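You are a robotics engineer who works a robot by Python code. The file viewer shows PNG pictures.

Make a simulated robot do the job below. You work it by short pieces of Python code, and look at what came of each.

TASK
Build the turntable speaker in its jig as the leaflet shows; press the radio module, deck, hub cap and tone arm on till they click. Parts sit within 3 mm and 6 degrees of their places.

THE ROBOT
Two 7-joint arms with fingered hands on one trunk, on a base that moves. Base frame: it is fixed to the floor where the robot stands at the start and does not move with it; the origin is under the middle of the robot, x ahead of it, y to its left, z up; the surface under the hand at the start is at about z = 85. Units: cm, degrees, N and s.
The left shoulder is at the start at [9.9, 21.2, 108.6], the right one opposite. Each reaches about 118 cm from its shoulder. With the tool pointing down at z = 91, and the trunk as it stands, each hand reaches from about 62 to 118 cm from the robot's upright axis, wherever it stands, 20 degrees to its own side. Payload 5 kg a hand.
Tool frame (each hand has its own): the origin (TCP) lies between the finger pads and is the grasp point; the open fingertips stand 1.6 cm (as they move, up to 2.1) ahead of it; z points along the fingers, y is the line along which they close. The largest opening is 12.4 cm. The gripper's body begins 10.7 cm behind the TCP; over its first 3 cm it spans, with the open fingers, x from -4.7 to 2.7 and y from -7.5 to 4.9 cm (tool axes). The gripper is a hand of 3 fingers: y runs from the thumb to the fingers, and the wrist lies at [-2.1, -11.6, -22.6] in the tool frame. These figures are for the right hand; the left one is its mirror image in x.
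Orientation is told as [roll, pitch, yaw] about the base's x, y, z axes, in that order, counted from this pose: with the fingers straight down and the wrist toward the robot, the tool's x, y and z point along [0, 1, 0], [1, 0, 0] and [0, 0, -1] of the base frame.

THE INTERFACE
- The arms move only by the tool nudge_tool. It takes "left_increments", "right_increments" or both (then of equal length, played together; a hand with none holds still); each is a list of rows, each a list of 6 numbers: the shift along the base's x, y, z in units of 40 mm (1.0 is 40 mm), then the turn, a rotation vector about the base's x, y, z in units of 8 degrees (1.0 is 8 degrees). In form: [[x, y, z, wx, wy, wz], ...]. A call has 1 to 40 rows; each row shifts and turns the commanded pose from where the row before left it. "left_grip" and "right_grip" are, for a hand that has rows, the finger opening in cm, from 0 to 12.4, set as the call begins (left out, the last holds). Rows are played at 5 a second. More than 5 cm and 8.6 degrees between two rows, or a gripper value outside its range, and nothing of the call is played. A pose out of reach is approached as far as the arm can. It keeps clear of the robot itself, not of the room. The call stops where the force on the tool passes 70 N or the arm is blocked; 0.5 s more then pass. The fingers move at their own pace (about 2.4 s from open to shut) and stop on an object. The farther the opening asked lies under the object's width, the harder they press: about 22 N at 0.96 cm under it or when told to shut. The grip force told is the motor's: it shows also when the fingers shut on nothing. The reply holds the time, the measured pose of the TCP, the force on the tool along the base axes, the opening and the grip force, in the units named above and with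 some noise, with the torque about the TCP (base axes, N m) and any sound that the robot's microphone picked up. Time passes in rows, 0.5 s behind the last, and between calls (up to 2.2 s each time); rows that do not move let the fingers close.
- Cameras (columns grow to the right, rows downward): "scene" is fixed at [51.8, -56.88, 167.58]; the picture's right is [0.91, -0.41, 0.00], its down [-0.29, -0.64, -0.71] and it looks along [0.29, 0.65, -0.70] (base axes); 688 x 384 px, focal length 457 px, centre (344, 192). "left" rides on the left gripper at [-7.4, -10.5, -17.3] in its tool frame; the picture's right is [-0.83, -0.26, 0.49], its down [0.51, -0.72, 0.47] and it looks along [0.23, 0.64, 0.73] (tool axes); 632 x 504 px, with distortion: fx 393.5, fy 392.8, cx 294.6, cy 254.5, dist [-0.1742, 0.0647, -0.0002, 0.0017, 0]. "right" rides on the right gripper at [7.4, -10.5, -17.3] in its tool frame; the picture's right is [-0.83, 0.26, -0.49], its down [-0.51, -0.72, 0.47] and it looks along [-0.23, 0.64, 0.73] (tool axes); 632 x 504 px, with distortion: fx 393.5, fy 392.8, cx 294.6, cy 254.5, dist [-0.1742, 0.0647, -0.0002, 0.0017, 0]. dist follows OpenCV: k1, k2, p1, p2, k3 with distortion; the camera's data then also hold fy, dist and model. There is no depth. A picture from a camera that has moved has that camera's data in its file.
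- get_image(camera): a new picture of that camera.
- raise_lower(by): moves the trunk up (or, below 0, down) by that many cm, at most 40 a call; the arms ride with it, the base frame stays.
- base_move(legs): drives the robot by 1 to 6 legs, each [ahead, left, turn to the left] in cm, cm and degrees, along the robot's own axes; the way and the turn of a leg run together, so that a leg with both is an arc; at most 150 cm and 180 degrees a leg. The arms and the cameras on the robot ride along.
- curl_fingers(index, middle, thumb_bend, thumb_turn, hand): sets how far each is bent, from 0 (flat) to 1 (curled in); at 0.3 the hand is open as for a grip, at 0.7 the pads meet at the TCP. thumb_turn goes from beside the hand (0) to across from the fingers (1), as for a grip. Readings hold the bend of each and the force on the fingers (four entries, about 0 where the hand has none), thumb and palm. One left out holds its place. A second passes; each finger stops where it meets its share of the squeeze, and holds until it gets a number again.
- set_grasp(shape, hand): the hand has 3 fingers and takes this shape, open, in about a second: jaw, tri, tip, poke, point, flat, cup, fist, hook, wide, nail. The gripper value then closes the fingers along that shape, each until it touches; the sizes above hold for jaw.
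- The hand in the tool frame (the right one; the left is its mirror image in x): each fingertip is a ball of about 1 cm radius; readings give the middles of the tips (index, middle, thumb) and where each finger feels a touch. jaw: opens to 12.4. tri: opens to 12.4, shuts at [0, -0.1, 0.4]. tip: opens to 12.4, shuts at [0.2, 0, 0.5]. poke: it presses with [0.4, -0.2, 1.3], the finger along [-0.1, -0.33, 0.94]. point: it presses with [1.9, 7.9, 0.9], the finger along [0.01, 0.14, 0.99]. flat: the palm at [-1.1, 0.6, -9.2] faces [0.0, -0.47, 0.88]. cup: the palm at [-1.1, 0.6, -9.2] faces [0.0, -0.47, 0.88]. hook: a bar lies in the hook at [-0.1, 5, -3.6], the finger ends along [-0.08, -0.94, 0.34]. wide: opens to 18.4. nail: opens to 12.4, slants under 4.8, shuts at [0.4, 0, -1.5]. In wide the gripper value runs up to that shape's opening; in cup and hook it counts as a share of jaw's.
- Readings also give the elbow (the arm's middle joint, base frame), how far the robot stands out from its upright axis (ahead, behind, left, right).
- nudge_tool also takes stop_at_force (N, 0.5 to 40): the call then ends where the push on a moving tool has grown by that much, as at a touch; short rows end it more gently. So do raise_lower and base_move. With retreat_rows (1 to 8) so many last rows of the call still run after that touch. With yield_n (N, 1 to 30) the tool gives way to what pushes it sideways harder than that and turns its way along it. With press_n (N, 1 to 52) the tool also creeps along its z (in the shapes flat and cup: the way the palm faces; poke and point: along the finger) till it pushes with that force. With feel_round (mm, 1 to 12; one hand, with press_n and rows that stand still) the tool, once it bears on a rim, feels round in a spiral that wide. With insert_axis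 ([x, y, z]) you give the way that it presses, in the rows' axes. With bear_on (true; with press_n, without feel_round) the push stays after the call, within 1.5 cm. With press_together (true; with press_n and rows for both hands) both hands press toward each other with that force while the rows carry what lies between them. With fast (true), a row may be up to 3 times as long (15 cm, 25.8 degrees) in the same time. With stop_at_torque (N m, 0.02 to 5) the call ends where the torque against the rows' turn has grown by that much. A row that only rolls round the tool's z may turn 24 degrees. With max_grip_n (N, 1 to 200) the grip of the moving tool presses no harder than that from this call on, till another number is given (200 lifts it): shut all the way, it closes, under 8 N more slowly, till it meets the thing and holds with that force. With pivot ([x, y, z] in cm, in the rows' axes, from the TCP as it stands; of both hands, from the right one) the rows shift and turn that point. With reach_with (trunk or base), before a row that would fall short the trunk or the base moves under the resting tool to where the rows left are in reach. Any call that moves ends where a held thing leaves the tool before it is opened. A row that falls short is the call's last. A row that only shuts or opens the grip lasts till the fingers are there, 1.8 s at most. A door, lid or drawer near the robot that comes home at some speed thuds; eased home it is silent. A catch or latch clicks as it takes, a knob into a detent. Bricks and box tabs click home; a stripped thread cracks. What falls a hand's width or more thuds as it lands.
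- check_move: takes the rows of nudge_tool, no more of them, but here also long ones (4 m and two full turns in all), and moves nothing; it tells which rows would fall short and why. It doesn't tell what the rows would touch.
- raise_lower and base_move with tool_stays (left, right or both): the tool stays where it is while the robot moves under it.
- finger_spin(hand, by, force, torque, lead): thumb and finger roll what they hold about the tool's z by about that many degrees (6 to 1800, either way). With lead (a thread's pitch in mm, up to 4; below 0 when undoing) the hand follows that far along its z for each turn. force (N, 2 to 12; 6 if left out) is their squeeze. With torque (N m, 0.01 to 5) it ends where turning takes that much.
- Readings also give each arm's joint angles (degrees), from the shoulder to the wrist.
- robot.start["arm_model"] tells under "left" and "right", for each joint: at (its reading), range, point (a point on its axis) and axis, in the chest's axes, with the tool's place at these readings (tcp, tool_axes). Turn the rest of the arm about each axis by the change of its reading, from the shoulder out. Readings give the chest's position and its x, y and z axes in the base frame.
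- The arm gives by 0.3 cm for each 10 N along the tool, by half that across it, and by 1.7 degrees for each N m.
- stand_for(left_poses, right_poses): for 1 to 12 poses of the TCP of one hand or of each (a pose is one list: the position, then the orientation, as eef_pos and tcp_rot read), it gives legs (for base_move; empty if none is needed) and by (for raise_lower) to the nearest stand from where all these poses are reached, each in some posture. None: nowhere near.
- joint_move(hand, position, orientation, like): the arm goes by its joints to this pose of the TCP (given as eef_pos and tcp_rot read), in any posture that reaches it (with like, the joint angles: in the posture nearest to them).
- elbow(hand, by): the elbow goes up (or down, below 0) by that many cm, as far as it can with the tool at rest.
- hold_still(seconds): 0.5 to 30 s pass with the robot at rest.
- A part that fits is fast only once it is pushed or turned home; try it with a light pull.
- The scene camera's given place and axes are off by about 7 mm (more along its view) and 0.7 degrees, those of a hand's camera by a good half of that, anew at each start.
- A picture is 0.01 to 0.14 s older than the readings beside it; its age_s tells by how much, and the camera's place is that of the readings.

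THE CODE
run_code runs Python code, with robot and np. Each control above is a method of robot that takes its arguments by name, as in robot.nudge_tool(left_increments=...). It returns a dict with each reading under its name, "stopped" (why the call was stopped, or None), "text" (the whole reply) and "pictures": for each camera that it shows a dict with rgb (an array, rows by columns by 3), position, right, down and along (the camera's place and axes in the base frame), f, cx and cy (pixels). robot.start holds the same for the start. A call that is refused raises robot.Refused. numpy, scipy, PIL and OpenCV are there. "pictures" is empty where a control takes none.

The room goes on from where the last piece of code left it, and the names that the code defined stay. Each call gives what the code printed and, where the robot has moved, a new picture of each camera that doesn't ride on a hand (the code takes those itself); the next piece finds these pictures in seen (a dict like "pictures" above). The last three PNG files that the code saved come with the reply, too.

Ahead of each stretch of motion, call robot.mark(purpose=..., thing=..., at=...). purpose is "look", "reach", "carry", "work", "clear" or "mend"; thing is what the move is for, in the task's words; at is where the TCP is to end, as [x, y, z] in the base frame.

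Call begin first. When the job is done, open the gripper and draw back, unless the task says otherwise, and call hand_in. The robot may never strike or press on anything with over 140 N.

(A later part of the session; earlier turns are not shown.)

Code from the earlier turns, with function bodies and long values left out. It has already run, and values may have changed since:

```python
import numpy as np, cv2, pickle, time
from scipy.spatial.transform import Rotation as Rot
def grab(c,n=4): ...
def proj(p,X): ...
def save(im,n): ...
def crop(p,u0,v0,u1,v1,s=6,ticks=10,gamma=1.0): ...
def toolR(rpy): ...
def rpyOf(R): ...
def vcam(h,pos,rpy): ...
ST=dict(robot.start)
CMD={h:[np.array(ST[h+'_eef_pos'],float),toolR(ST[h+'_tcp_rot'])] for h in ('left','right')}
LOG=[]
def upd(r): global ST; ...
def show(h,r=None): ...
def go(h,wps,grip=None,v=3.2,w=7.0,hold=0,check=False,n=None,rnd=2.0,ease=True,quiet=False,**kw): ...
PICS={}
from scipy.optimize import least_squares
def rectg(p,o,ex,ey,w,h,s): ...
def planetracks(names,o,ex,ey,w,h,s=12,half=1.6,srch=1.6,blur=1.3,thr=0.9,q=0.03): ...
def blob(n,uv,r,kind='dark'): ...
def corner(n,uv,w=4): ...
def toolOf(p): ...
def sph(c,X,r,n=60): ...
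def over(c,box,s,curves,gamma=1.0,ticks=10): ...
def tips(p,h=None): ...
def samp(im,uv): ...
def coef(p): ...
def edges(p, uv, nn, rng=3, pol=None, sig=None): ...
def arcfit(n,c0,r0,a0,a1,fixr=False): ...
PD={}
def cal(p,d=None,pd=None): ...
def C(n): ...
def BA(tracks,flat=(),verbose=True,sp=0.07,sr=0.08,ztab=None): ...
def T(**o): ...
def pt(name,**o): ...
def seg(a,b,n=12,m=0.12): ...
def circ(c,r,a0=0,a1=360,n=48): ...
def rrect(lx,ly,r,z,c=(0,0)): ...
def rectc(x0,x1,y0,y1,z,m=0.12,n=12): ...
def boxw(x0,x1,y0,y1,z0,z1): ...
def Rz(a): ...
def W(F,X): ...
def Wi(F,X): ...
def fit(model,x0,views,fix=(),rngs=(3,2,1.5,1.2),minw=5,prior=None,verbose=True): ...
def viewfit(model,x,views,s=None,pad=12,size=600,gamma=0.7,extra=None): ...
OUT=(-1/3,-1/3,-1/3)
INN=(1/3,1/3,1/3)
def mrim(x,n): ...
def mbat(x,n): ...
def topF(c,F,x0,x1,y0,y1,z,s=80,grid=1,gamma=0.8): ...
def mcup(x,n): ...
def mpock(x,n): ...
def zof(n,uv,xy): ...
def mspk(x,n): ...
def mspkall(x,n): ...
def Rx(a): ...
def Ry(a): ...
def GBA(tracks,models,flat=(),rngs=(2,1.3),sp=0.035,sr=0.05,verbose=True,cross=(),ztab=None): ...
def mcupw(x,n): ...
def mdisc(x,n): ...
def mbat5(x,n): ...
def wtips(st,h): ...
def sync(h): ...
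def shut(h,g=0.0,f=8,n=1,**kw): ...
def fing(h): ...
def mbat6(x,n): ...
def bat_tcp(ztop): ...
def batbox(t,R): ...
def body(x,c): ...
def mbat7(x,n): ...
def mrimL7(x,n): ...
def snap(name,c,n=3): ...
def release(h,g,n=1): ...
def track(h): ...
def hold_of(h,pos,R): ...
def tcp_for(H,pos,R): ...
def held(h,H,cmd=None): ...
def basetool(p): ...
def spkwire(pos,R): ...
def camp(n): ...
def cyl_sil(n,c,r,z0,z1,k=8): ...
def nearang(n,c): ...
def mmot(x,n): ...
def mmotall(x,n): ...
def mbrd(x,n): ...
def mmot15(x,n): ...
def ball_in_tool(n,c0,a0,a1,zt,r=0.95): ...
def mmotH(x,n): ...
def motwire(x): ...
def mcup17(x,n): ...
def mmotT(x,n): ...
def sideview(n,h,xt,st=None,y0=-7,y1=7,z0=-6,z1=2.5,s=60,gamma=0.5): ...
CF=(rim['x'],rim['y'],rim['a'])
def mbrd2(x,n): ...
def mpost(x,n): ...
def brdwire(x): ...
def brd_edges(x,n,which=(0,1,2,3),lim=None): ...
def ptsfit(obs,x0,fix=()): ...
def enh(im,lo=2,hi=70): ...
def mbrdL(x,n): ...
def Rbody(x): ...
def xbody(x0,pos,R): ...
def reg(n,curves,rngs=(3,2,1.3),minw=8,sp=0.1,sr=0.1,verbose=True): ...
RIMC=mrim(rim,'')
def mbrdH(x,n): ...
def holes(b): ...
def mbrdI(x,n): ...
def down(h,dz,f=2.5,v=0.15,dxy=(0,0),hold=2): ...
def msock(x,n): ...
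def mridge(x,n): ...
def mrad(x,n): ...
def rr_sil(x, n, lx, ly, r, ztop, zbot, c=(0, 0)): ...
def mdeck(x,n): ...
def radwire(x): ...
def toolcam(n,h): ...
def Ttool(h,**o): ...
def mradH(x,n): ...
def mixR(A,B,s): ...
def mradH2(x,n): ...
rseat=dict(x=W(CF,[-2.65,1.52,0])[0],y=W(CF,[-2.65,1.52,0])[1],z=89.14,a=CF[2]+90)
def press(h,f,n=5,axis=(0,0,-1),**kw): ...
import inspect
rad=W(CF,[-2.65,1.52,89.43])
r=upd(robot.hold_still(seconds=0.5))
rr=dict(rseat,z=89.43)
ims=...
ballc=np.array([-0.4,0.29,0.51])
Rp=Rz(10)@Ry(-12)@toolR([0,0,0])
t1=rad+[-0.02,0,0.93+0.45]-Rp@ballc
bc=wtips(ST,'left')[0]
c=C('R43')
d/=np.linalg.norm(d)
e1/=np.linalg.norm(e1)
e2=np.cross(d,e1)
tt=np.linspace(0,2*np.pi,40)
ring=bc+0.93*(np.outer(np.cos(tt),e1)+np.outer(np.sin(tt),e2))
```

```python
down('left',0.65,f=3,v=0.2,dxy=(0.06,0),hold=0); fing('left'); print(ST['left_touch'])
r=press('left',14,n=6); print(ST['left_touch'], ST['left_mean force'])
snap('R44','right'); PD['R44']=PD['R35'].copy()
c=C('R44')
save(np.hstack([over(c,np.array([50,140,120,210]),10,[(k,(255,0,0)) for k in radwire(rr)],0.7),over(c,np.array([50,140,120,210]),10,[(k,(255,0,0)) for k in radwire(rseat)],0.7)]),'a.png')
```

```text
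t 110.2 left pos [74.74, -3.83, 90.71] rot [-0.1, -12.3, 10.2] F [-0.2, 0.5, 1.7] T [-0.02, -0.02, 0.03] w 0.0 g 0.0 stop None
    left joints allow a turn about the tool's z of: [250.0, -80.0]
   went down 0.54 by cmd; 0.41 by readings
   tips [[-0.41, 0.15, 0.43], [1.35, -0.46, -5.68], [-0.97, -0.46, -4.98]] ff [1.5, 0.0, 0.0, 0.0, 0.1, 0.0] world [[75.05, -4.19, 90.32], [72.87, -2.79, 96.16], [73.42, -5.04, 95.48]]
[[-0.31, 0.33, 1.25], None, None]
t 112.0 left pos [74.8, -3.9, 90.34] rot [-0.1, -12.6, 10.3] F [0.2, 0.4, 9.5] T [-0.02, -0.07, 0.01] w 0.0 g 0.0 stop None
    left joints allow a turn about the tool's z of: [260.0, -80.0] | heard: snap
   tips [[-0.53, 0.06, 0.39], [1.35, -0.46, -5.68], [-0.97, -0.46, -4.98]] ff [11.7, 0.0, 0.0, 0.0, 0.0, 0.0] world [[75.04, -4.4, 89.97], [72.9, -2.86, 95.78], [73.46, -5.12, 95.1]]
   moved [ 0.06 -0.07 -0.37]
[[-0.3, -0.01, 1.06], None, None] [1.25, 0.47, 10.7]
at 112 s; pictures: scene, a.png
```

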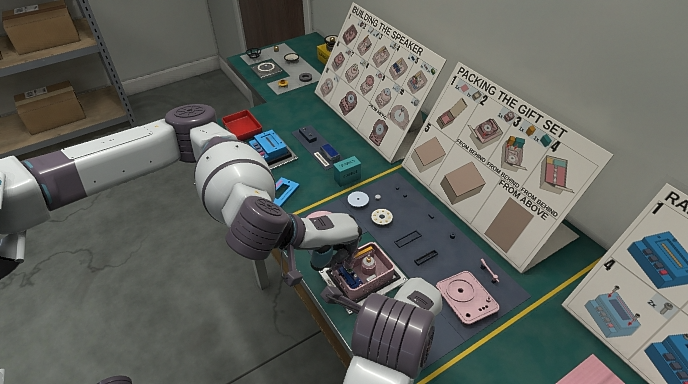

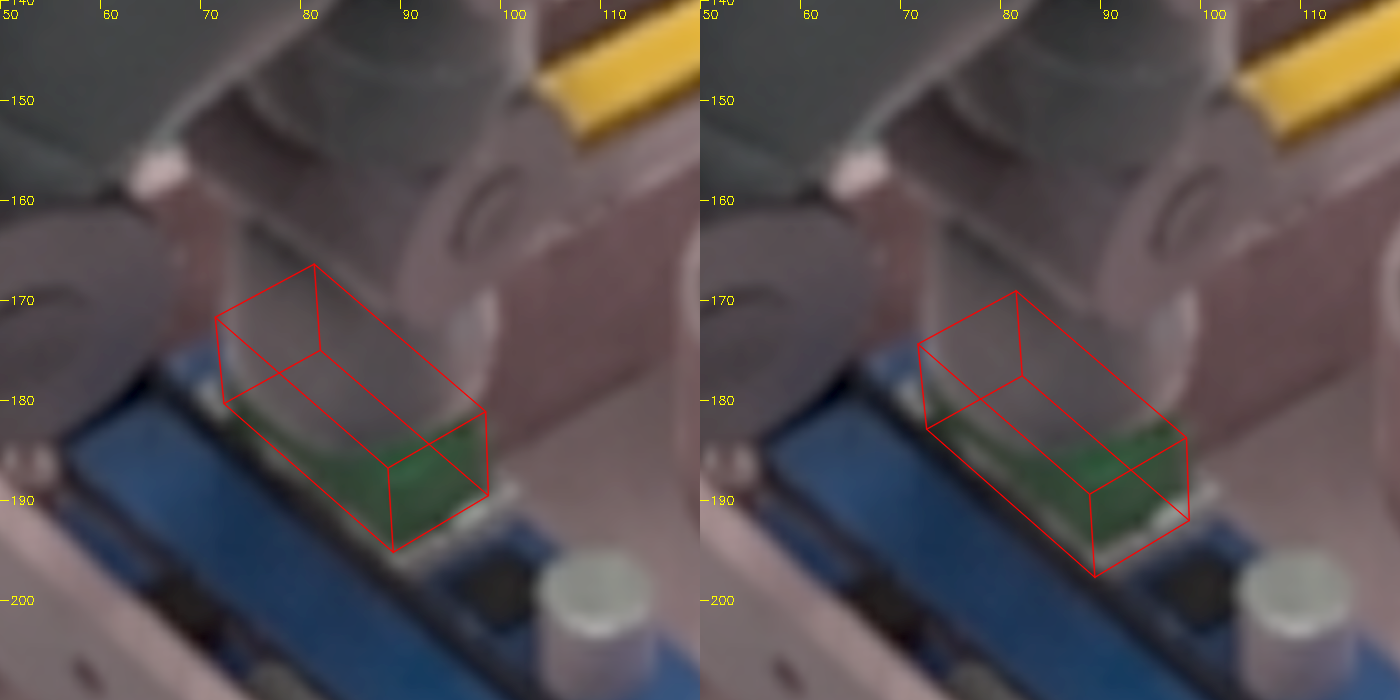

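```python
am=robot.start['arm_model']
for h in ('left','right'):
    print(h)
    for j in (am[h]['joints'] if isinstance(am[h],dict) and 'joints' in am[h] else am[h]): print('  ',j)
print(robot.start['left_joint angles'],robot.start['right_joint angles'],robot.start['left_tcp_rot'],robot.start['right_tcp_rot'],robot.start['left_eef_pos'],robot.start['right_eef_pos'])
for yaw in (45,60,75,92):
    print(yaw); go('right',[([82.2,-21.2,89],[0,0,yaw])],check=True)
print(ST["text"])
```

```text
left
   at
   range
   point
   axis
   slides
   tcp
   tool_axes
right
   at
   range
   point
   axis
   slides
   tcp
   tool_axes
[106.7, 44.7, -20.8, 100.9, 54.9, -114.5, 24.7] [107.0, 59.6, -31.4, 118.8, -109.6, 106.9, -137.5] [0.0, 0.0, 0.1] [0.0, 0.0, 0.0] [76.29, 37.28, 114.03] [66.74, -33.11, 110.13]
45
right hand would fall short: row 4, 5, 6 (row 4: joint 7 at its end (1 is at the shoulder); short by 1.0 cm and 3.0 degrees; another posture of the arm reaches the last pose; with reach_with the robot looks for a place from which the rows are in reach)
right fingertips at the last pose, as now bent (base frame): [[83.9, -18.5, 88.6], [85.4, -20.2, 88.7], [80.1, -23.3, 88.6]]
60
right hand would fall short: row 4, 5, 6, 7, 8 (row 4: joint 7 at its end (1 is at the shoulder); short by 1.4 cm and 6.0 degrees; another posture of the arm reaches the last pose; with reach_with the robot looks for a place from which the rows are in reach)
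right fingertips at the last pose, as now bent (base frame): [[83.1, -18.2, 88.5], [85.1, -19.4, 88.6], [80.8, -23.9, 88.6]]
75
right hand would fall short: row 4, 5, 6, 7, 8, 9, 10 (row 4: joint 7 at its end (1 is at the shoulder); short by 1.1 cm and 7.0 degrees; another posture of the arm reaches the last pose; with reach_with the robot looks for a place from which the rows are in reach)
right fingertips at the last pose, as now bent (base frame): [[82.3, -18.1, 88.6], [84.5, -18.8, 88.7], [81.5, -24.2, 88.6]]
92
right hand would fall short: row 4, 5, 6, 7, 8, 9, 10, 11 (row 4: joint 7 at its end (1 is at the shoulder); short by 1.0 cm and 8.0 degrees; another posture of the arm reaches the last pose; with reach_with the robot looks for a place from which the rows are in reach)
right fingertips at the last pose, as now bent (base frame): [[81.4, -18.2, 88.6], [83.7, -18.3, 88.7], [82.4, -24.3, 88.6]]
t: 112.0
left_eef_pos: [74.8, -3.9, 90.34]
left_tcp_rot: [-0.1, -12.6, 10.3]
left_wrist_force: [0.2, 0.4, 9.5]
left_mean force: [1.25, 0.47, 10.7]
left_ft_torque: [-0.02, -0.07, 0.01]
left_width: 0.0
left_grasp_force: 0.0
left_shape: poke
left_bend: [0.71, 0.93, 1.0, 1.0]
left_finger forces: [11.7, 0.0, 0.0, 0.0, 0.0, 0.0]
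left_fingertips: [[-0.53, 0.06, 0.39], [1.35, -0.46, -5.68], [-0.97, -0.46, -4.98]]
left_touch: [[-0.3, -0.01, 1.06], -, -]
left_joint angles: [116.0, 25.4, -76.8, 115.9, 34.4, -104.6, 86.8]
left_elbow: [53.97, 38.58, 101.17]
right_eef_pos: [75.82, -23.53, 94.52]
right_tcp_rot: [9.7, -0.2, 25.0]
right_wrist_force: [-0.5, -0.4, -0.6]
right_mean force: [-0.17, 0.29, -0.06]
right_ft_torque: [-0.01, 0.0, 0.01]
right_width: 4.05
right_grasp_force: 0.0
right_shape: jaw
right_bend: [0.57, 0.58, 0.57, 1.0]
right_finger forces: [0.0, 0.0, 0.0, 0.0, 0.1, 0.1]
right_fingertips: [[0.78, 3.0, 0.51], [-1.47, 2.91, 0.46], [0.01, -3.09, 0.4]]
right_joint angles: [96.0, 53.3, -38.9, 108.1, -104.4, 81.4, -158.5]
right_elbow: [37.63, -58.16, 95.35]
left joints allow a turn about the tool's z of: [260.0, -80.0]
trunk travel left (down, up): [-27.3, 29.1]
robot x, y, heading: [-0.05, 0.12, 0.2]
stands out: [84.3, 29.8, 46.4, 67.9]
chest position: [8.36, 0.04, 109.39]
chest axes: [[0.8058, 0.0, -0.5922], [0.0, 1.0, -0.0001], [0.5922, 0.0, 0.8058]]
heard: snap
at 112 s; pictures: scene
```

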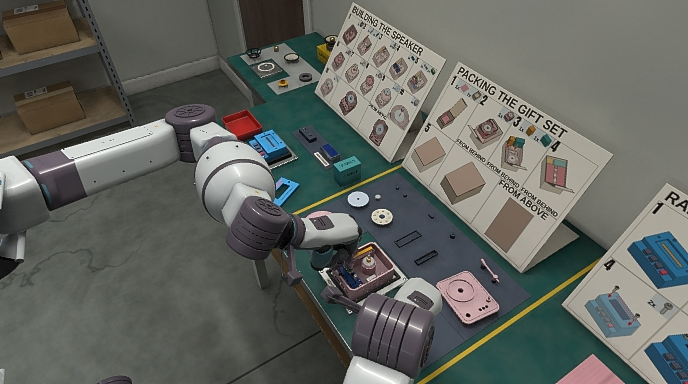

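```python
for h in ('left','right'):
    for k,v in am[h].items(): print(h,k,v)
def fk(h,q,st=None):
    st=st or ST
    m=am[h]; P=np.array(m['tcp'],float); R=np.array(m['tool_axes'],float).T
    pts=[np.array(p,float) for p in m['point']]
    out=[p.copy() for p in pts]
    for i in range(6,-1,-1):
        Q=Rot.from_rotvec(np.radians(q[i]-m['at'][i])*np.array(m['axis'][i])/np.linalg.norm(m['axis'][i])).as_matrix()
        P=pts[i]+Q@(P-pts[i]); R=Q@R
        for j in range(i+1,7): out[j]=pts[i]+Q@(out[j]-pts[i])
    Cx=np.array(st['chest axes']).T; c0=np.array(st['chest position'])
    return c0+Cx@P,Cx@R,[c0+Cx@o for o in out]
for h in ('left','right'):
    P,R,o=fk(h,ST[h+'_joint angles']); print(P,rpyOf(R),np.array(o).round(1))
```

```text
left at [106.69, 44.71, -20.75, 100.9, 54.88, -114.53, 24.7]
left range [[-66.0, 170.0], [-23.0, 147.0], [-147.0, 147.0], [2.0, 144.0], [-164.0, 164.0], [-115.0, 115.0], [-172.0, 172.0]]
left point [[2.0, 12.79, 0.0], [2.0, 21.17, 0.0], [11.77, 31.27, 2.93], [34.46, 53.92, 13.24], [34.61, 50.86, 27.49], [29.86, 39.44, 54.86], [35.12, 39.44, 53.26]]
left axis [[0.0, -1.0, 0.0], [-0.2872, 0.0, 0.9579], [-0.6807, -0.7035, -0.2041], [0.7319, -0.6646, -0.1504], [0.158, 0.3803, -0.9113], [-0.121, -0.9084, -0.4001], [-0.9571, -0.0001, 0.2897]]
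left slides [False, False, False, False, False, False, False]
left tcp [52.52, 37.31, 43.48]
left tool_axes [[-0.0001, 1.0, 0.0001], [0.8073, 0.0, 0.5901], [0.5901, 0.0001, -0.8073]]
right at [106.99, 59.57, -31.43, 118.75, -109.59, 106.94, -137.51]
right range [[-66.0, 170.0], [-23.0, 147.0], [-147.0, 147.0], [2.0, 144.0], [-164.0, 164.0], [-115.0, 115.0], [-172.0, 172.0]]
right point [[2.0, -12.8, 0.0], [2.0, -21.17, 0.0], [8.95, -33.55, 2.12], [25.82, -61.47, 10.48], [26.61, -54.6, 23.31], [24.37, -35.19, 46.12], [29.63, -35.19, 44.53]]
right axis [[0.0, -1.0, 0.0], [0.2921, 0.0, -0.9564], [0.4844, -0.8622, 0.148], [-0.856, -0.4322, 0.2838], [-0.0745, 0.6463, 0.7594], [-0.195, 0.7374, -0.6467], [0.9573, -0.0006, -0.2892]]
right slides [False, False, False, False, False, False, False]
right tcp [47.03, -33.07, 34.75]
right tool_axes [[0.0005, 1.0, -0.0002], [0.8071, -0.0003, 0.5905], [0.5905, -0.0005, -0.8071]]
[74.82 -3.85 90.3 ] [ -0.05 -12.55  10.3 ] [[ 10.   12.8 108.2]
 [ 10.   21.2 108.2]
 [ 22.7  27.4 105.9]
 [ 54.1  38.6 101. ]
 [ 57.9  24.8 103.6]
 [ 58.5  -4.6 109.8]
 [ 62.6  -3.9 106.2]]
[ 75.99 -23.44  94.53] [ 9.7  -0.11 25.03] [[ 10.  -12.8 108.2]
 [ 10.  -21.1 108.2]
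 [ 17.4 -32.6 103.9]
 [ 37.6 -58.1  95.3]
 [ 49.2 -51.9 101.6]
 [ 68.  -33.7 116.4]
 [ 70.7 -31.6 112.1]]
at 112 s; pictures: none, as the robot has not moved
```

```python
print(list(PICS.keys())); print(list(PD.keys()))
print(type(RIMC),len(RIMC),[ (np.array(c[0]).shape,c[1]) for c in RIMC])
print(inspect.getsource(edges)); print(OUT,INN); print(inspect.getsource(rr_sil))
snap('L44','left')
S0_=np.array([81.1,-21.2,86.2])
names=[]
for n,p in PICS.items():
    if p.get('name')=='scene' or n[0]=='S': continue
    try:
        c=C(n); uv=proj(c,np.array([S0_]))[0]; d=S0_-c['position']
        if np.dot(d,c['along'])>0.6*np.linalg.norm(d) and 20<uv[0]<610 and 20<uv[1]<484: names.append((round(np.linalg.norm(d),1),n,uv.round(0)))
    except Exception as e: print(n,e)
names.sort(key=lambda a:a[0]); print(names)
```

```text
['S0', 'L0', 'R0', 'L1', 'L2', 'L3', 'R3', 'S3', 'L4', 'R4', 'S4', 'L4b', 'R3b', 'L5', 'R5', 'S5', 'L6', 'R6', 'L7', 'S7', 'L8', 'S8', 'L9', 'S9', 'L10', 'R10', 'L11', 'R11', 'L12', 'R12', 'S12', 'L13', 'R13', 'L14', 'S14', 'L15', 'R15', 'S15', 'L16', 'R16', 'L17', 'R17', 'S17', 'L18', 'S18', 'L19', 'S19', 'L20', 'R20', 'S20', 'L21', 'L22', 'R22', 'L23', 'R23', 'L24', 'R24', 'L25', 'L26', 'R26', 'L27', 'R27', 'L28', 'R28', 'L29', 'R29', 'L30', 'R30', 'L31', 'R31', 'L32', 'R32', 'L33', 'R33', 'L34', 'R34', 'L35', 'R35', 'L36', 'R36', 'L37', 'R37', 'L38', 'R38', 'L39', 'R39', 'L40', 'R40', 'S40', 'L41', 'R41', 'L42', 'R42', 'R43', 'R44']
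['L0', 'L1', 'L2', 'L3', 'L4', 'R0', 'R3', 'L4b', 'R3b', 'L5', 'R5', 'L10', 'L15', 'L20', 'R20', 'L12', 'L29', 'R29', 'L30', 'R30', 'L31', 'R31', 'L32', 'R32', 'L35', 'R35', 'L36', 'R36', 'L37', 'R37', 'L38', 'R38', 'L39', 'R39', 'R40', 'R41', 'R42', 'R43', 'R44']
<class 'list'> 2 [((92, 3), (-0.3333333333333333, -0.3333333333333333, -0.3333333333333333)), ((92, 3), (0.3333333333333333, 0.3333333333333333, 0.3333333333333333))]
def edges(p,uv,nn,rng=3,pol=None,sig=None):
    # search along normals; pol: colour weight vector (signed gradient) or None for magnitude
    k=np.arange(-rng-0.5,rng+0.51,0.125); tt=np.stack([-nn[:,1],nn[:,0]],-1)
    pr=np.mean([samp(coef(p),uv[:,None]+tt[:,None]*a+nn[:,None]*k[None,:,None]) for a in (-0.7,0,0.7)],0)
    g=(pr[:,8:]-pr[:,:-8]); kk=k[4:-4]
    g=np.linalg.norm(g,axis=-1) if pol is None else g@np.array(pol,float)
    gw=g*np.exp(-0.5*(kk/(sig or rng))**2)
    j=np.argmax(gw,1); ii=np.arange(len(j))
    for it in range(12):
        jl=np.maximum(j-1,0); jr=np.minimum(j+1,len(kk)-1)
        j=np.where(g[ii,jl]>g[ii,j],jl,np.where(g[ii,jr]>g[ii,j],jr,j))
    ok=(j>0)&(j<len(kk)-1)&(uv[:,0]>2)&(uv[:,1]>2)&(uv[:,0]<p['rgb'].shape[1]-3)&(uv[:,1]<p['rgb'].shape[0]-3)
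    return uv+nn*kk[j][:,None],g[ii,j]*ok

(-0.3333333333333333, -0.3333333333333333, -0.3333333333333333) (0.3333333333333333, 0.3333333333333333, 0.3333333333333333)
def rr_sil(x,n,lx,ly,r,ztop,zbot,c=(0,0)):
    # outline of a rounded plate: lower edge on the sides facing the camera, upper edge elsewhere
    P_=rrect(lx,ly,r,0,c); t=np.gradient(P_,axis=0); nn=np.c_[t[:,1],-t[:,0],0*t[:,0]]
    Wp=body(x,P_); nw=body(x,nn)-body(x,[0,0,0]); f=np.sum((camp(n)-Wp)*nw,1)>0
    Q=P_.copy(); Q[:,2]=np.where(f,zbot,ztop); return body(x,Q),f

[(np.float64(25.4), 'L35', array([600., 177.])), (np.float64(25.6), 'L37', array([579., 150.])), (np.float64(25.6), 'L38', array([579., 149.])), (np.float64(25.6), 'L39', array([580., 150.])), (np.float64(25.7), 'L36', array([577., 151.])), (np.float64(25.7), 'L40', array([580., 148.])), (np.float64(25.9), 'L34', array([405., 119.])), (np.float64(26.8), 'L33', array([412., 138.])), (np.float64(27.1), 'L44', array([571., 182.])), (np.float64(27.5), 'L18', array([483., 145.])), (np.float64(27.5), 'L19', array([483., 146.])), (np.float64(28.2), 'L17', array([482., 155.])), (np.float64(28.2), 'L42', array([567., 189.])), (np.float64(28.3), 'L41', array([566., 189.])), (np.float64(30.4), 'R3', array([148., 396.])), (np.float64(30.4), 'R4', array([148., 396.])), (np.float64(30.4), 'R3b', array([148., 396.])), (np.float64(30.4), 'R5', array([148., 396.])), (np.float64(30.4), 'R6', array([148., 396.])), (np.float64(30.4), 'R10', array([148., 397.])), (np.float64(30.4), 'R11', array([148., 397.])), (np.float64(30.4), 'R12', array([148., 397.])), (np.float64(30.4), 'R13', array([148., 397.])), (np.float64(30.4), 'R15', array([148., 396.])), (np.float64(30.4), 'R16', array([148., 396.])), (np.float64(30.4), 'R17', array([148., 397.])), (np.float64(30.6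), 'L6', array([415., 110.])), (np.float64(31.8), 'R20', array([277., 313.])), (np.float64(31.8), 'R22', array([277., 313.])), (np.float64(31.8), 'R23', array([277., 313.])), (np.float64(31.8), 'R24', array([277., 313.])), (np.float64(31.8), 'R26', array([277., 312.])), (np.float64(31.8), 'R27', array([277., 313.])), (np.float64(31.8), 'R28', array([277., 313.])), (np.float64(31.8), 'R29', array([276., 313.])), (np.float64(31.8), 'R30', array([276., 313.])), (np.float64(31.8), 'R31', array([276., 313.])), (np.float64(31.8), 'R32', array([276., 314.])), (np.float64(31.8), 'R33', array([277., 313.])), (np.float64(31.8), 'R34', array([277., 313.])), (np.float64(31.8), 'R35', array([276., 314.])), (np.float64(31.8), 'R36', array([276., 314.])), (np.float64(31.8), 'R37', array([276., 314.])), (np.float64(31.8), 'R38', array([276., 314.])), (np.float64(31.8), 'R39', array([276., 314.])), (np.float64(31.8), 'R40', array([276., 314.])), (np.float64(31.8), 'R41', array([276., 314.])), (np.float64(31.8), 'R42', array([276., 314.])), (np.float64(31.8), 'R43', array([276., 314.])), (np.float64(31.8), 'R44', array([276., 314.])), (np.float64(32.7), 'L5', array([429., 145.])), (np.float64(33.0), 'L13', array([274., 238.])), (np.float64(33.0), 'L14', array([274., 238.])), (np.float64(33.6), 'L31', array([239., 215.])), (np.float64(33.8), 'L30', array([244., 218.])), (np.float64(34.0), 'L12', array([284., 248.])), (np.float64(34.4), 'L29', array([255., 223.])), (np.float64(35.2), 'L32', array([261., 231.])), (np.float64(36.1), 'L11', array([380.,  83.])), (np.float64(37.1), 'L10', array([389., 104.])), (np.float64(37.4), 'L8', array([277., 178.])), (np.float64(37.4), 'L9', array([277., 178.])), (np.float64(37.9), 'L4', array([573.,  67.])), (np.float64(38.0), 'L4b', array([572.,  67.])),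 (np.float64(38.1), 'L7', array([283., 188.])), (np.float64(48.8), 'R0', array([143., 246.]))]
at 112 s; pictures: none, as the robot has not moved
```

```python
for n in ('L40','L42','L44','L17','L34','L33'):
    try: reg(n,RIMC,minw=5)
    except Exception as e: print(n,e)
ims=[]
for n in ('L40','L34','L17','R3b','R40','L12'):
    c=C(n); uv=proj(c,np.array([S0_]))[0]; hw=48
    im=crop(c,uv[0]-hw,uv[1]-hw,uv[0]+hw,uv[1]+hw,6,10,0.8); ims.append(im[:570,:570])
save(np.vstack([np.hstack(ims[:3]),np.hstack(ims[3:])]),'a.png')
```

```text
reg L40 [ 0.09 -0.04  0.05 -0.02 -0.   -0.02] n 136 med 0.12 tool-cmd [0.14 0.06 0.  ]
reg L42 [ 0.01 -0.09  0.05 -0.01 -0.05 -0.  ] n 139 med 0.09 tool-cmd [ 0.25  0.04 -0.36]
reg L44 [-0.02 -0.07  0.01 -0.02 -0.05  0.03] n 134 med 0.11 tool-cmd [-0.01 -0.07  0.02]
reg L17 [ 0.02 -0.04  0.04 -0.   -0.03  0.04] n 124 med 0.12 tool-cmd [-0.   -0.05  0.02]
reg L34 [ 0.05 -0.07 -0.03 -0.    0.05  0.12] n 87 med 0.29 tool-cmd [ 0.09 -0.06 -0.02]
reg L33 [ 0.05 -0.03 -0.05 -0.    0.04  0.11] n 89 med 0.15 tool-cmd [ 0.02 -0.04 -0.05]
at 112 s; pictures: a.png
```

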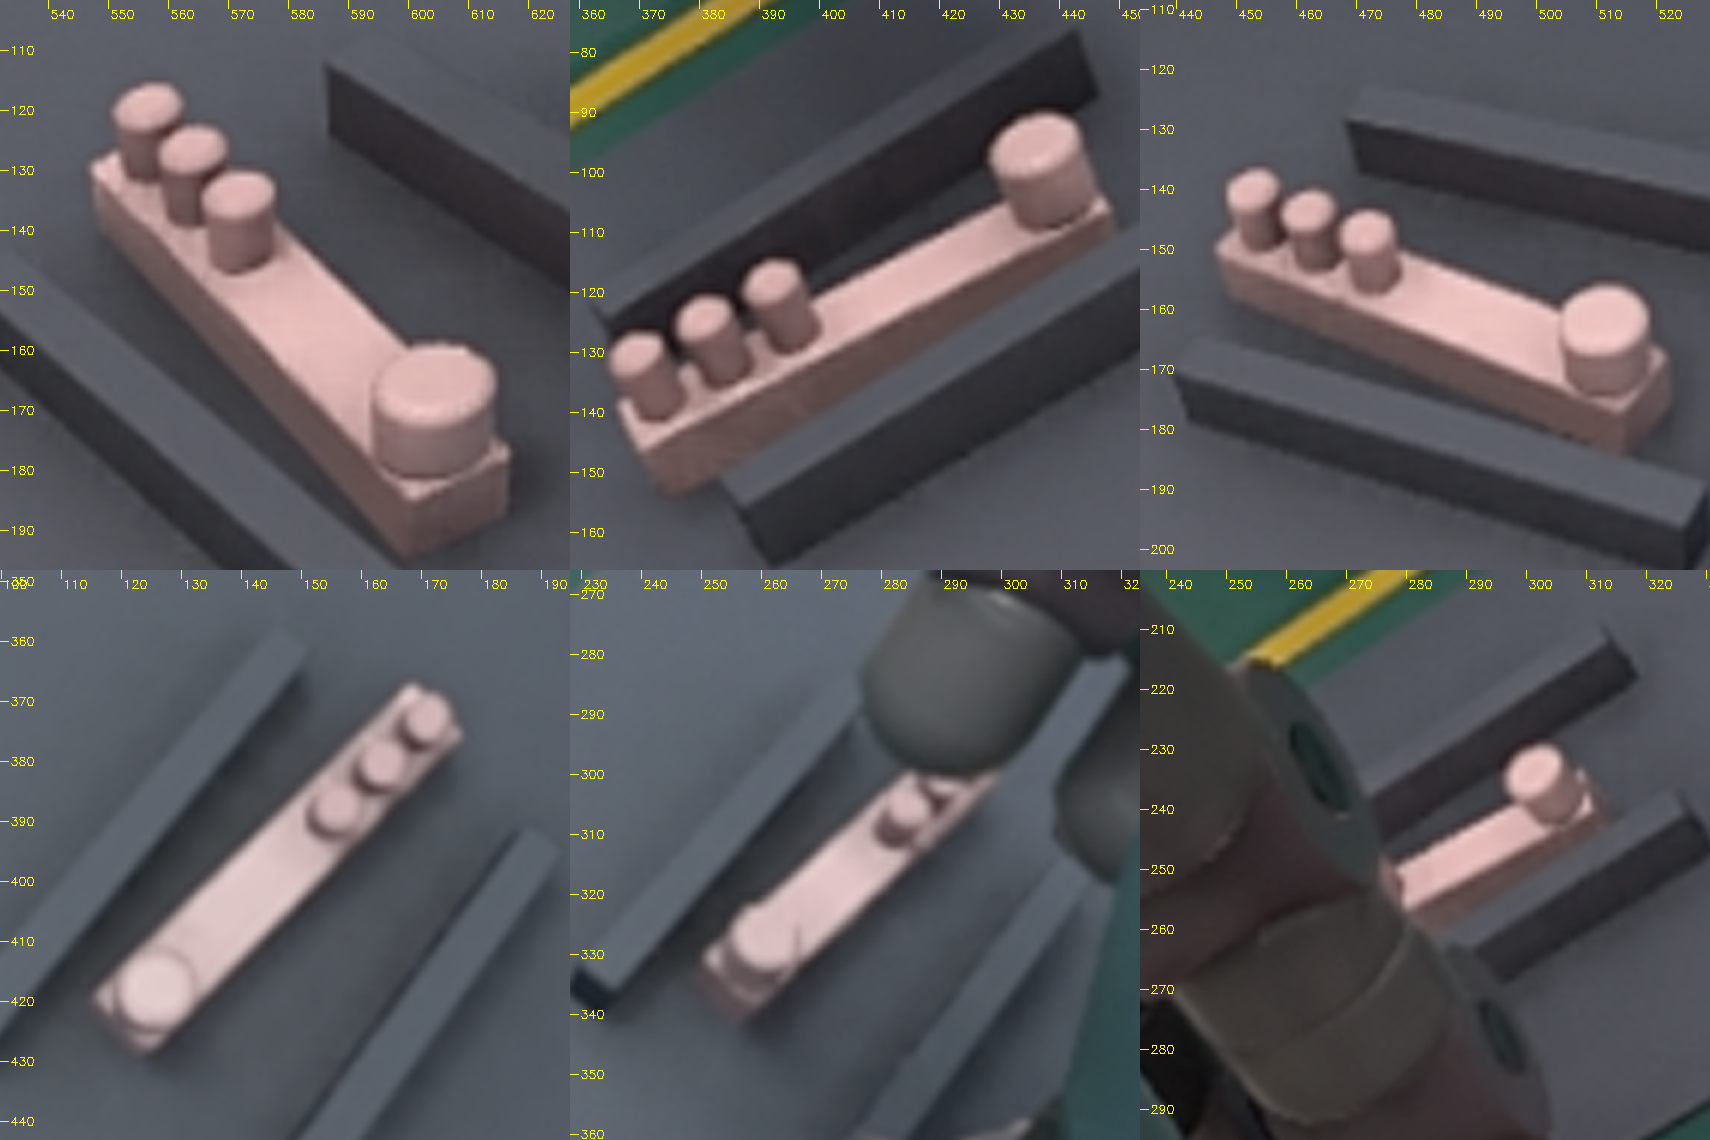

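```python
def prim_edges(prims,cb,step=0.15):
    # prims in body frame; cb camera in body frame. returns list of curves (fixed counts given by prim['n'])
    out=[]
    for p in prims:
        if p[0]=='box':
            _,x0,x1,y0,y1,z0,z1,nx,ny=p
            for z in (z0,z1):
                for y in (y0,y1): out.append(seg((x0,y,z),(x1,y,z),nx,0.04))
                for x in (x0,x1): out.append(seg((x,y0,z),(x,y1,z),ny,0.2))
            for x in (x0,x1):
                for y in (y0,y1): out.append(seg((x,y,z0),(x,y,z1),4,0.25))
        elif p[0]=='cyl':
            _,cx,cy,r,z0,z1,n=p
            a=np.degrees(np.arctan2(cb[1]-cy,cb[0]-cx))
            out.append(circ((cx,cy,z1),r,a+95,a+265,n)); out.append(circ((cx,cy,z1),r,a-75,a+75,n)); out.append(circ((cx,cy,z0),r,a-70,a+70,n))
            for s in (-90,90):
                q=np.array([cx+r*np.cos(np.radians(a+s)),cy+r*np.sin(np.radians(a+s))]); out.append(seg((*q,z0),(*q,z1),4,0.2))
    return out
def inside(prims,P,m=0.012):
    o=np.zeros(P.shape[:-1],bool)
    for p in prims:
        if p[0]=='box': o|=(P[...,0]>p[1]+m)&(P[...,0]<p[2]-m)&(P[...,1]>p[3]+m)&(P[...,1]<p[4]-m)&(P[...,2]>p[5]-m)&(P[...,2]<p[6]-m)
        elif p[0]=='cyl': o|=(np.hypot(P[...,0]-p[1],P[...,1]-p[2])<p[3]-m)&(P[...,2]>p[4]-m)&(P[...,2]<p[5]-m)
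    return o
def visible(prims,cv,cb,L=6):
    d=cb-cv; d/=np.linalg.norm(d,axis=1,keepdims=True); s=np.arange(0.04,L,0.03)
    return ~inside(prims,cv[:,None]+d[:,None]*s[None,:,None]).any(1)
def ball_occ(n,cv,balls):
    o=C(n)['position']; d=cv-o; L=np.linalg.norm(d,axis=1); d=d/L[:,None]; m=np.zeros(len(cv),bool)
    for c,r in balls:
        t=d@(c-o); m|=(np.linalg.norm(o+d*t[:,None]-c,axis=1)<r)&(t<L+r*0.5)
    return m
def pmodel(pf,x0,views,mask=None):
    # builds a model function with visibility frozen at x0
    CP={n:C(n)['position'] for n in views}; V={}
    def cb(x,n): return Rbody(x).T@(CP[n]-[x['x'],x['y'],x['z']])
    for n in views:
        pr=pf(x0); V[n]=[]
        for cv in prim_edges(pr,cb(x0,n)):
            v=visible(pr,cv,cb(x0,n))
            if mask: v&=mask(n,body(x0,cv),cv)
            idx=np.where(v)[0]; V[n].append([g for g in np.split(idx,np.where(np.diff(idx)>1)[0]+1) if len(g)>=3])
    def model(x,n):
        return [body(x,cv[g]) for cv,gs in zip(prim_edges(pf(x),cb(x,n)),V[n]) for g in gs]
    return model
def pstrip(x):
    return [('box',-x['L']/2,x['L']/2,-x['Wd']/2,x['Wd']/2,-x['hb'],0,24,5),('cyl',x['kx'],0,x['rk'],0,x['hk'],10)]+[('cyl',x['p3']-i*x['sp'],0,x['rp'],0,x['hp'],7) for i in range(3)]
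ks=dict(x=81.1,y=-21.2,z=86.0,a=1.6,L=5.27,Wd=0.9,hb=0.85,kx=-2.2,rk=0.425,hk=0.79,p3=2.27,sp=0.8,rp=0.275,hp=0.78)
VS=['L40','L17','L44','L42','R3b','R40']
def mk(n,Pw,Pb):
    if n=='R40': return Pb[:,0]<0.9
    return np.ones(len(Pw),bool)
for it in range(2):
    ms=pmodel(pstrip,ks,VS,mk); ks=fit(ms,ks,VS,rngs=(2,1.5,1.2),minw=6)
save(np.vstack([viewfit(ms,ks,VS[:3],size=560),viewfit(ms,ks,VS[3:],size=560)]),'a.png')
```

```text
{'x': 81.104, 'y': -21.179, 'z': 86.056, 'a': 1.613, 'L': 5.251, 'Wd': 0.887, 'hb': 0.799, 'kx': -2.178, 'rk': 0.436, 'hk': 0.769, 'p3': 2.253, 'sp': 0.764, 'rp': 0.275, 'hp': 0.771} med 0.2 1078
{'x': 81.1, 'y': -21.18, 'z': 86.056, 'a': 1.605, 'L': 5.244, 'Wd': 0.889, 'hb': 0.799, 'kx': -2.173, 'rk': 0.436, 'hk': 0.769, 'p3': 2.259, 'sp': 0.764, 'rp': 0.275, 'hp': 0.77} med 0.2 1068
at 112 s; pictures: a.png
```

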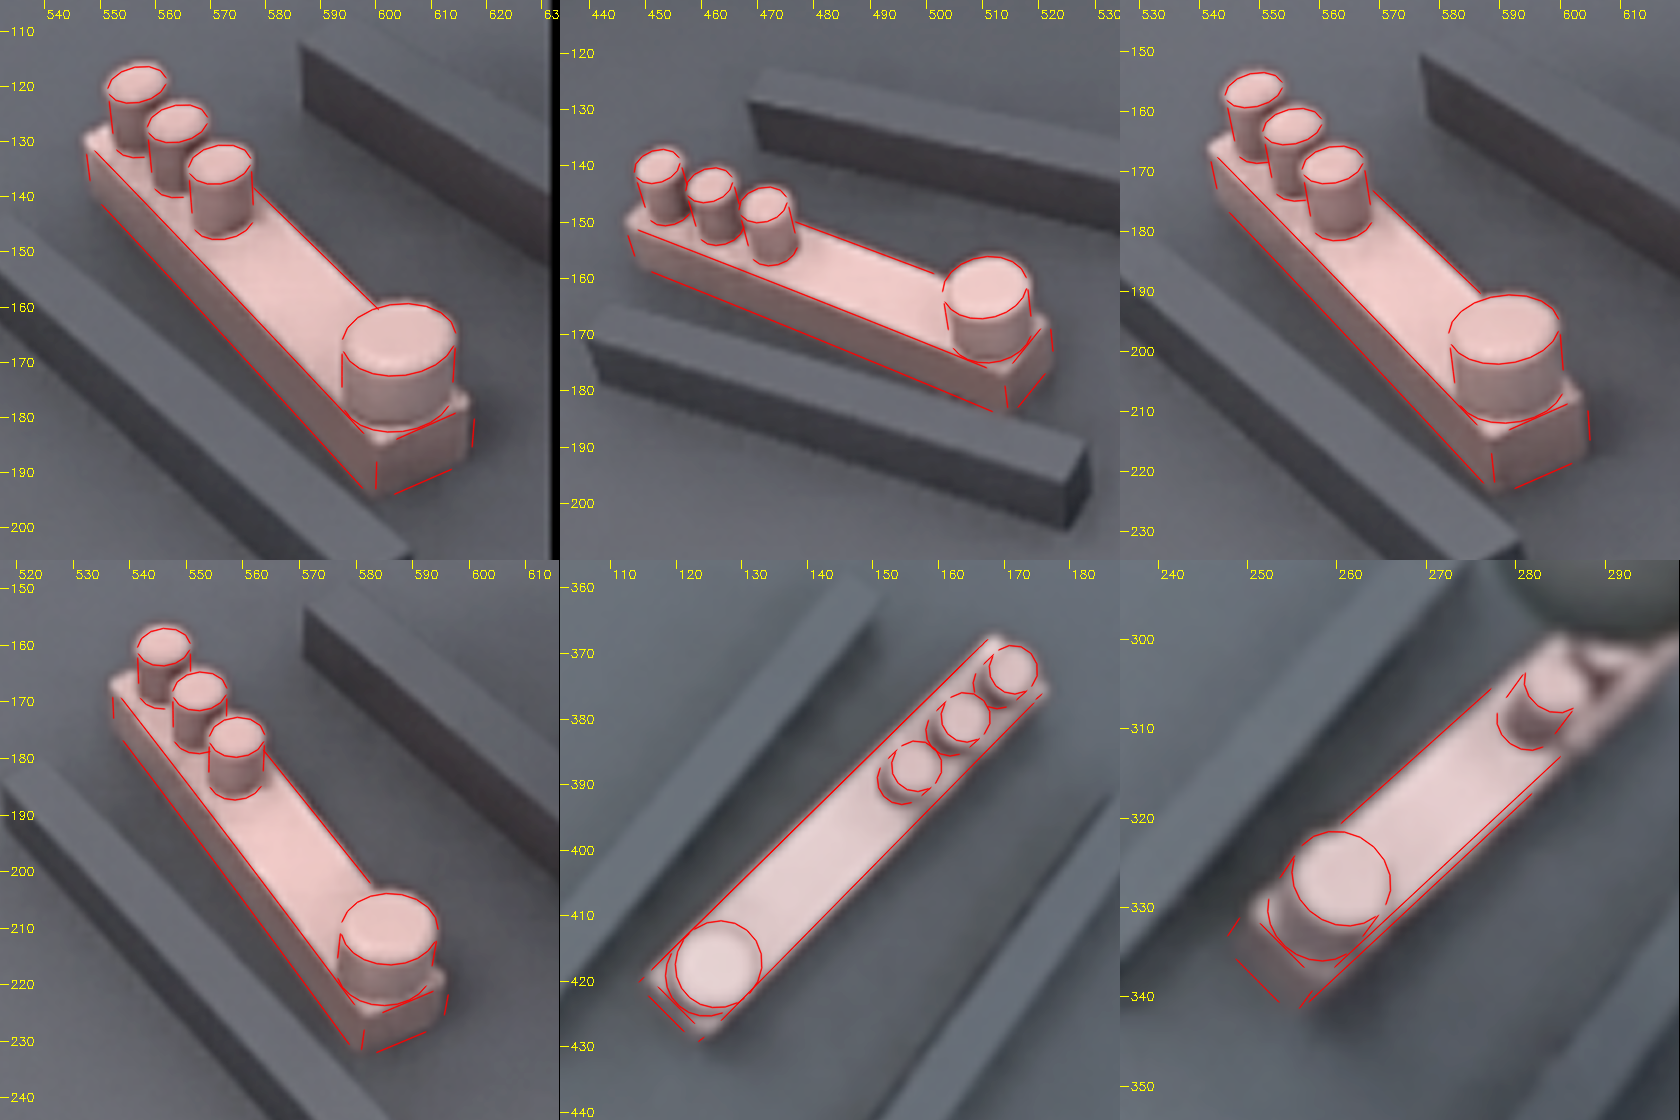

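```python
for st in LOG:
    for h in ('left','right'):
        tc=st.get(h+'_touch')
        if not tc: continue
        s=''
        for i,nm in enumerate(('idx','mid','thb')):
            if tc[i] is not None:
                d=np.array(tc[i])-st[h+'_fingertips'][i]; dw=toolR(st[h+'_tcp_rot'])@d
                s+=' %s d=%s |%.2f|'%(nm,d.round(2),np.linalg.norm(d))
        print(st['t'],h[0],st[h+'_shape'],'w',st[h+'_width'],'ff',st[h+'_finger forces'],s)
```

```text
16.7 l jaw w 0.09 ff [5.2, 2.8, 0.1, 0.1, 7.9, 0.0]  idx d=[ 0.09 -0.64 -0.01] |0.65| mid d=[-0.01 -0.85 -0.02] |0.85| thb d=[ 0.03  0.95 -0.02] |0.95|
19.6 l jaw w 0.12 ff [5.2, 3.0, 0.0, 0.1, 8.1, 0.1]  idx d=[ 0.1  -0.67  0.  ] |0.68| mid d=[-0.1  -0.77 -0.1 ] |0.78| thb d=[-0.05  0.94 -0.02] |0.94|
21.6 l jaw w 0.12 ff [6.0, 2.6, 0.0, 0.0, 8.4, 0.1]  idx d=[-0.05 -0.73  0.02] |0.73| mid d=[ 0.05 -0.82 -0.02] |0.82| thb d=[-0.07  0.81 -0.01] |0.81|
27.8 l jaw w 0.87 ff [4.6, 1.5, 0.0, 0.1, 6.1, 0.0]  idx d=[ 0.02 -0.81 -0.03] |0.81| mid d=[ 0.09 -0.83 -0.13] |0.84| thb d=[-0.01  0.89 -0.06] |0.89|
31.1 l jaw w 0.84 ff [4.9, 2.1, 0.0, 0.0, 7.0, 0.0]  idx d=[-0.06 -0.73  0.01] |0.73| mid d=[ 0.01 -0.89 -0.07] |0.89| thb d=[ 0.03  0.92 -0.07] |0.92|
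33.2 l jaw w 0.84 ff [5.2, 2.1, 0.0, 0.0, 7.0, 0.0]  idx d=[-0.03 -0.74  0.  ] |0.74| mid d=[ 0.01 -0.88 -0.05] |0.88| thb d=[-0.01  0.92 -0.06] |0.92|
44.6 l nail w 0.21 ff [4.0, 0.1, 0.0, 0.0, 4.0, 0.0]  idx d=[ 0.27 -0.68  0.68] |1.00| thb d=[0.   0.85 0.52] |1.00|
48.1 l nail w 0.26 ff [2.3, 0.0, 0.0, 0.0, 2.4, 0.0]  idx d=[ 0.31 -0.77  0.74] |1.11| thb d=[-0.06  0.82  1.05] |1.33|
50.5 l nail w 0.23 ff [2.3, 0.0, 0.1, 0.1, 2.3, 0.0]  idx d=[ 0.25 -0.76  0.65] |1.03| thb d=[0.03 0.81 0.73] |1.09|
58.5 l nail w 0.17 ff [1.3, 0.0, 0.1, 0.0, 1.9, 0.0]  idx d=[ 0.23 -0.69  0.77] |1.06| thb d=[0.02 0.25 0.75] |0.79|
59.5 l nail w 0.23 ff [2.0, 0.1, 0.1, 0.1, 1.8, 0.1]  idx d=[ 0.36 -0.73  0.71] |1.08| thb d=[0.1  0.83 1.  ] |1.30|
66.2 l nail w 1.27 ff [0.0, 0.0, 0.0, 0.1, 1.7, 0.0]  thb d=[-0.62  0.12  0.94] |1.13|
67.2 l nail w 0.31 ff [2.4, 0.0, 0.0, 0.0, 2.3, 0.0]  idx d=[ 0.08 -0.66  0.58] |0.88| thb d=[0.07 0.54 0.54] |0.77|
68.9 l nail w 0.06 ff [2.6, 0.0, 0.0, 0.0, 2.6, 0.0]  idx d=[ 0.13 -0.63  0.66] |0.92| thb d=[-0.04  0.59  0.87] |1.05|
70.9 l nail w 0.06 ff [2.7, 0.0, 0.0, 0.0, 2.4, 0.1]  idx d=[ 0.18 -0.6   0.71] |0.95| thb d=[-0.06  0.67  0.87] |1.10|
76.6 l nail w 0.0 ff [6.2, 0.0, 0.0, 0.0, 6.2, 0.0]  idx d=[ 0.2  -0.73  0.81] |1.11| thb d=[-0.02  0.64  1.07] |1.25|
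79.6 l nail w 0.0 ff [6.2, 0.1, 0.1, 0.0, 6.1, 0.0]  idx d=[ 0.18 -0.67  0.78] |1.04| thb d=[-0.04  0.56  1.01] |1.16|
82.1 l nail w 0.03 ff [7.4, 0.1, 0.0, 0.0, 6.1, 0.1]  idx d=[ 0.11 -0.69  0.8 ] |1.06| thb d=[-0.07  0.67  0.89] |1.12|
83.3 l nail w 0.88 ff [1.0, 0.1, 0.0, 0.1, 0.1, 0.1]  idx d=[-0.11  1.35  0.62] |1.49|
90.6 l nail w 0.38 ff [4.9, 0.0, 0.0, 0.0, 4.9, 0.1]  idx d=[ 0.61 -0.72  0.71] |1.18| thb d=[0.33 0.75 1.11] |1.38|
95.7 l nail w 0.33 ff [5.3, 0.0, 0.1, 0.0, 5.4, 0.0]  idx d=[ 0.53 -0.69  0.75] |1.15| thb d=[0.44 0.82 1.11] |1.45|
98.1 l nail w 0.33 ff [5.4, 0.1, 0.0, 0.1, 5.5, 0.0]  idx d=[ 0.54 -0.71  0.67] |1.12| thb d=[0.47 0.77 1.14] |1.45|
100.0 l nail w 0.33 ff [5.5, 0.1, 0.1, 0.0, 6.1, 0.0]  idx d=[ 0.58 -0.65  0.67] |1.10| thb d=[0.49 0.68 0.99] |1.30|
101.3 l nail w 0.34 ff [6.3, 0.0, 0.0, 0.0, 11.5, 0.0]  idx d=[ 0.55 -0.7   0.68] |1.12| thb d=[ 0.3  -0.07  0.95] |1.00|
101.8 l nail w 0.38 ff [6.5, 0.1, 0.1, 0.1, 11.5, 0.0]  idx d=[ 0.54 -0.78  0.68] |1.17| thb d=[ 0.3  -0.05  0.92] |0.97|
103.7 l nail w 0.85 ff [0.0, 0.0, 0.0, 0.0, 1.3, 0.0]  thb d=[ 0.   -1.16  0.82] |1.42|
110.2 l poke w 0.0 ff [1.5, 0.0, 0.0, 0.0, 0.1, 0.0]  idx d=[0.1  0.18 0.82] |0.85|
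112.0 l poke w 0.0 ff [11.7, 0.0, 0.0, 0.0, 0.0, 0.0]  idx d=[ 0.23 -0.07  0.67] |0.71|
at 112 s; pictures: none, as the robot has not moved
```

```python
kseat=W(CF,[-3.925,0.37,89.0]); print(kseat)
for pos,rpy in [((68,24,97),(-10,0,-25)),((68,24,97),(0,0,-25)),((68,24,96),(0,0,-35)),((70,25,97),(0,0,-30))]:
    c=vcam('left',pos,rpy); print(pos,rpy,c['position'],proj(c,np.array([kseat,W(CF,[5.5,4.3,89.3]),W(CF,[-5.5,-4.3,89.3]),[89.2,7.65,86.2],[75,10.9,86.4]])).round(0).tolist())
go('right',[([81.1,-21.2,90.5],[0,0,1.6]),([81.1,-21.2,87.6],[0,0,1.6]),([81,-19,94],[0,0,-10]),(kseat+[0,0,5],[0,0,-81.4]),(kseat+[0,0,1.6],[0,0,-81.4])],check=True)
def ik(h,pos,R,q0,wq=0.01):
    lo,hi=np.array(am[h]['range']).T
    def res(q):
        P,Rr,_=fk(h,q); return np.r_[P-pos,np.degrees(Rot.from_matrix(Rr@R.T).as_rotvec())*0.3,(q-q0)*wq]
    r=least_squares(res,np.clip(q0,lo+1e-3,hi-1e-3),bounds=(lo,hi)); return r.x,np.abs(r.fun[:6]).max()
q,e=ik('right',kseat+[0,0,1.6],toolR([0,0,-81.4]),np.array(ST['right_joint angles'])); print(q,e); print(np.array(fk('right',q)[2]).round(1))
q,e=ik('left',np.array([68,24,97.]),toolR([0,0,-30]),np.array(ST['left_joint angles'])); print(q,e); print(np.array(fk('left',q)[2]).round(1))
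```

```text
[74.01 -5.58 89.  ]
(68, 24, 97) (-10, 0, -25) [ 56.9   24.52 115.22] [[495.0, 110.0], [392.0, 114.0], [529.0, 82.0], [310.0, 161.0], [384.0, 233.0]]
(68, 24, 97) (0, 0, -25) [ 55.59  21.71 114.21] [[506.0, 66.0], [397.0, 87.0], [542.0, 29.0], [321.0, 147.0], [398.0, 213.0]]
(68, 24, 96) (0, 0, -35) [ 55.38  23.9  113.21] [[447.0, 61.0], [348.0, 93.0], [474.0, 26.0], [281.0, 161.0], [367.0, 210.0]]
(70, 25, 97) (0, 0, -30) [ 57.43  23.8  114.21] [[502.0, 61.0], [395.0, 88.0], [534.0, 25.0], [320.0, 153.0], [409.0, 212.0]]
every row is in reach
right fingertips at the last pose, as now bent (base frame): [[75.4, -8.4, 90.2], [73.1, -8.6, 90.3], [73.7, -2.5, 90.3]]
[ 140.61   21.74 -102.11   97.68  -93.9   115.    -27.63] 0.0520356352979846
[[ 10.  -12.8 108.2]
 [ 10.  -21.1 108.2]
 [ 22.9 -26.5 111.5]
 [ 54.5 -35.6 118.8]
 [ 61.8 -23.1 117.5]
 [ 70.2   5.5 113.2]
 [ 70.7   2.2 108.8]]
[110.89  65.28 -56.22 121.38  79.54 -76.38  24.24] 0.03812919777544996
[[ 10.   12.8 108.2]
 [ 10.   21.2 108.2]
 [ 15.8  34.2 106.6]
 [ 32.4  63.4 104.1]
 [ 42.9  54.7 109.2]
 [ 59.   31.6 119.6]
 [ 61.9  29.9 115.2]]
at 112 s; pictures: scene
```

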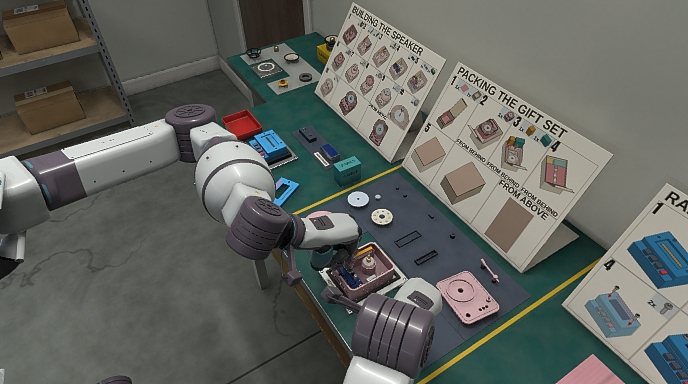

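```python
robot.mark(purpose='clear',thing='radio module',at=[68,23,96])
p0=CMD['left'][0].copy()
go('left',[(p0+[0,0,4.5],None),([72,6,97],[-2,-6,-5]),([68,23,96],[-5,0,-28])],v=3.2,rnd=3)
Rk=Rz(1.6)@Rx(10)@toolR([0,0,0]); print(rpyOf(Rk))
robot.mark(purpose='reach',thing='key strip',at=[81.06,-21.18,87.55])
go('right',[([81.0,-21.75,91.0],Rk)],v=2.2)
r=upd(robot.set_grasp(shape='tip',hand='right')); show('right'); fing('right')
snap('L45','left'); snap('R45','right')
save(cv2.resize(PICS['L45']['rgb'],None,fx=2,fy=2,interpolation=cv2.INTER_CUBIC),'a.png')
save(cv2.resize(PICS['R45']['rgb'],None,fx=2,fy=2,interpolation=cv2.INTER_CUBIC),'b.png')
```

```text
t 115.0 left pos [67.91, 22.96, 95.53] rot [-5.0, -0.5, -27.8] F [0.6, 0.4, -0.2] T [0.01, 0.02, -0.01] w 0.0 g 0.0 stop None
    left joints allow a turn about the tool's z of: [190.0, -150.0]
[10.   0.   1.6]
t 116.8 right pos [81.04, -21.67, 91.07] rot [9.8, -0.1, 1.6] F [-0.3, 0.3, 0.8] T [-0.02, 0.03, -0.02] w 4.05 g 0.1 stop None
    right joints allow a turn about the tool's z of: [320.0, -30.0]
t 117.7 right pos [81.02, -21.68, 91.11] rot [9.8, -0.1, 1.6] F [-0.6, -0.8, 0.0] T [0.01, 0.01, 0.01] w 11.25 g 0.0 stop None
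   tips [[0.1, 6.86, 0.39], [-1.29, -0.37, -5.36], [0.0, -7.0, 0.23]] ff [0.1, 0.0, 0.0, 0.0, 0.0, 0.0] world [[87.87, -21.32, 90.75], [80.7, -23.87, 96.17], [74.02, -21.84, 90.87]]
at 119 s; pictures: scene, a.png, b.png
```

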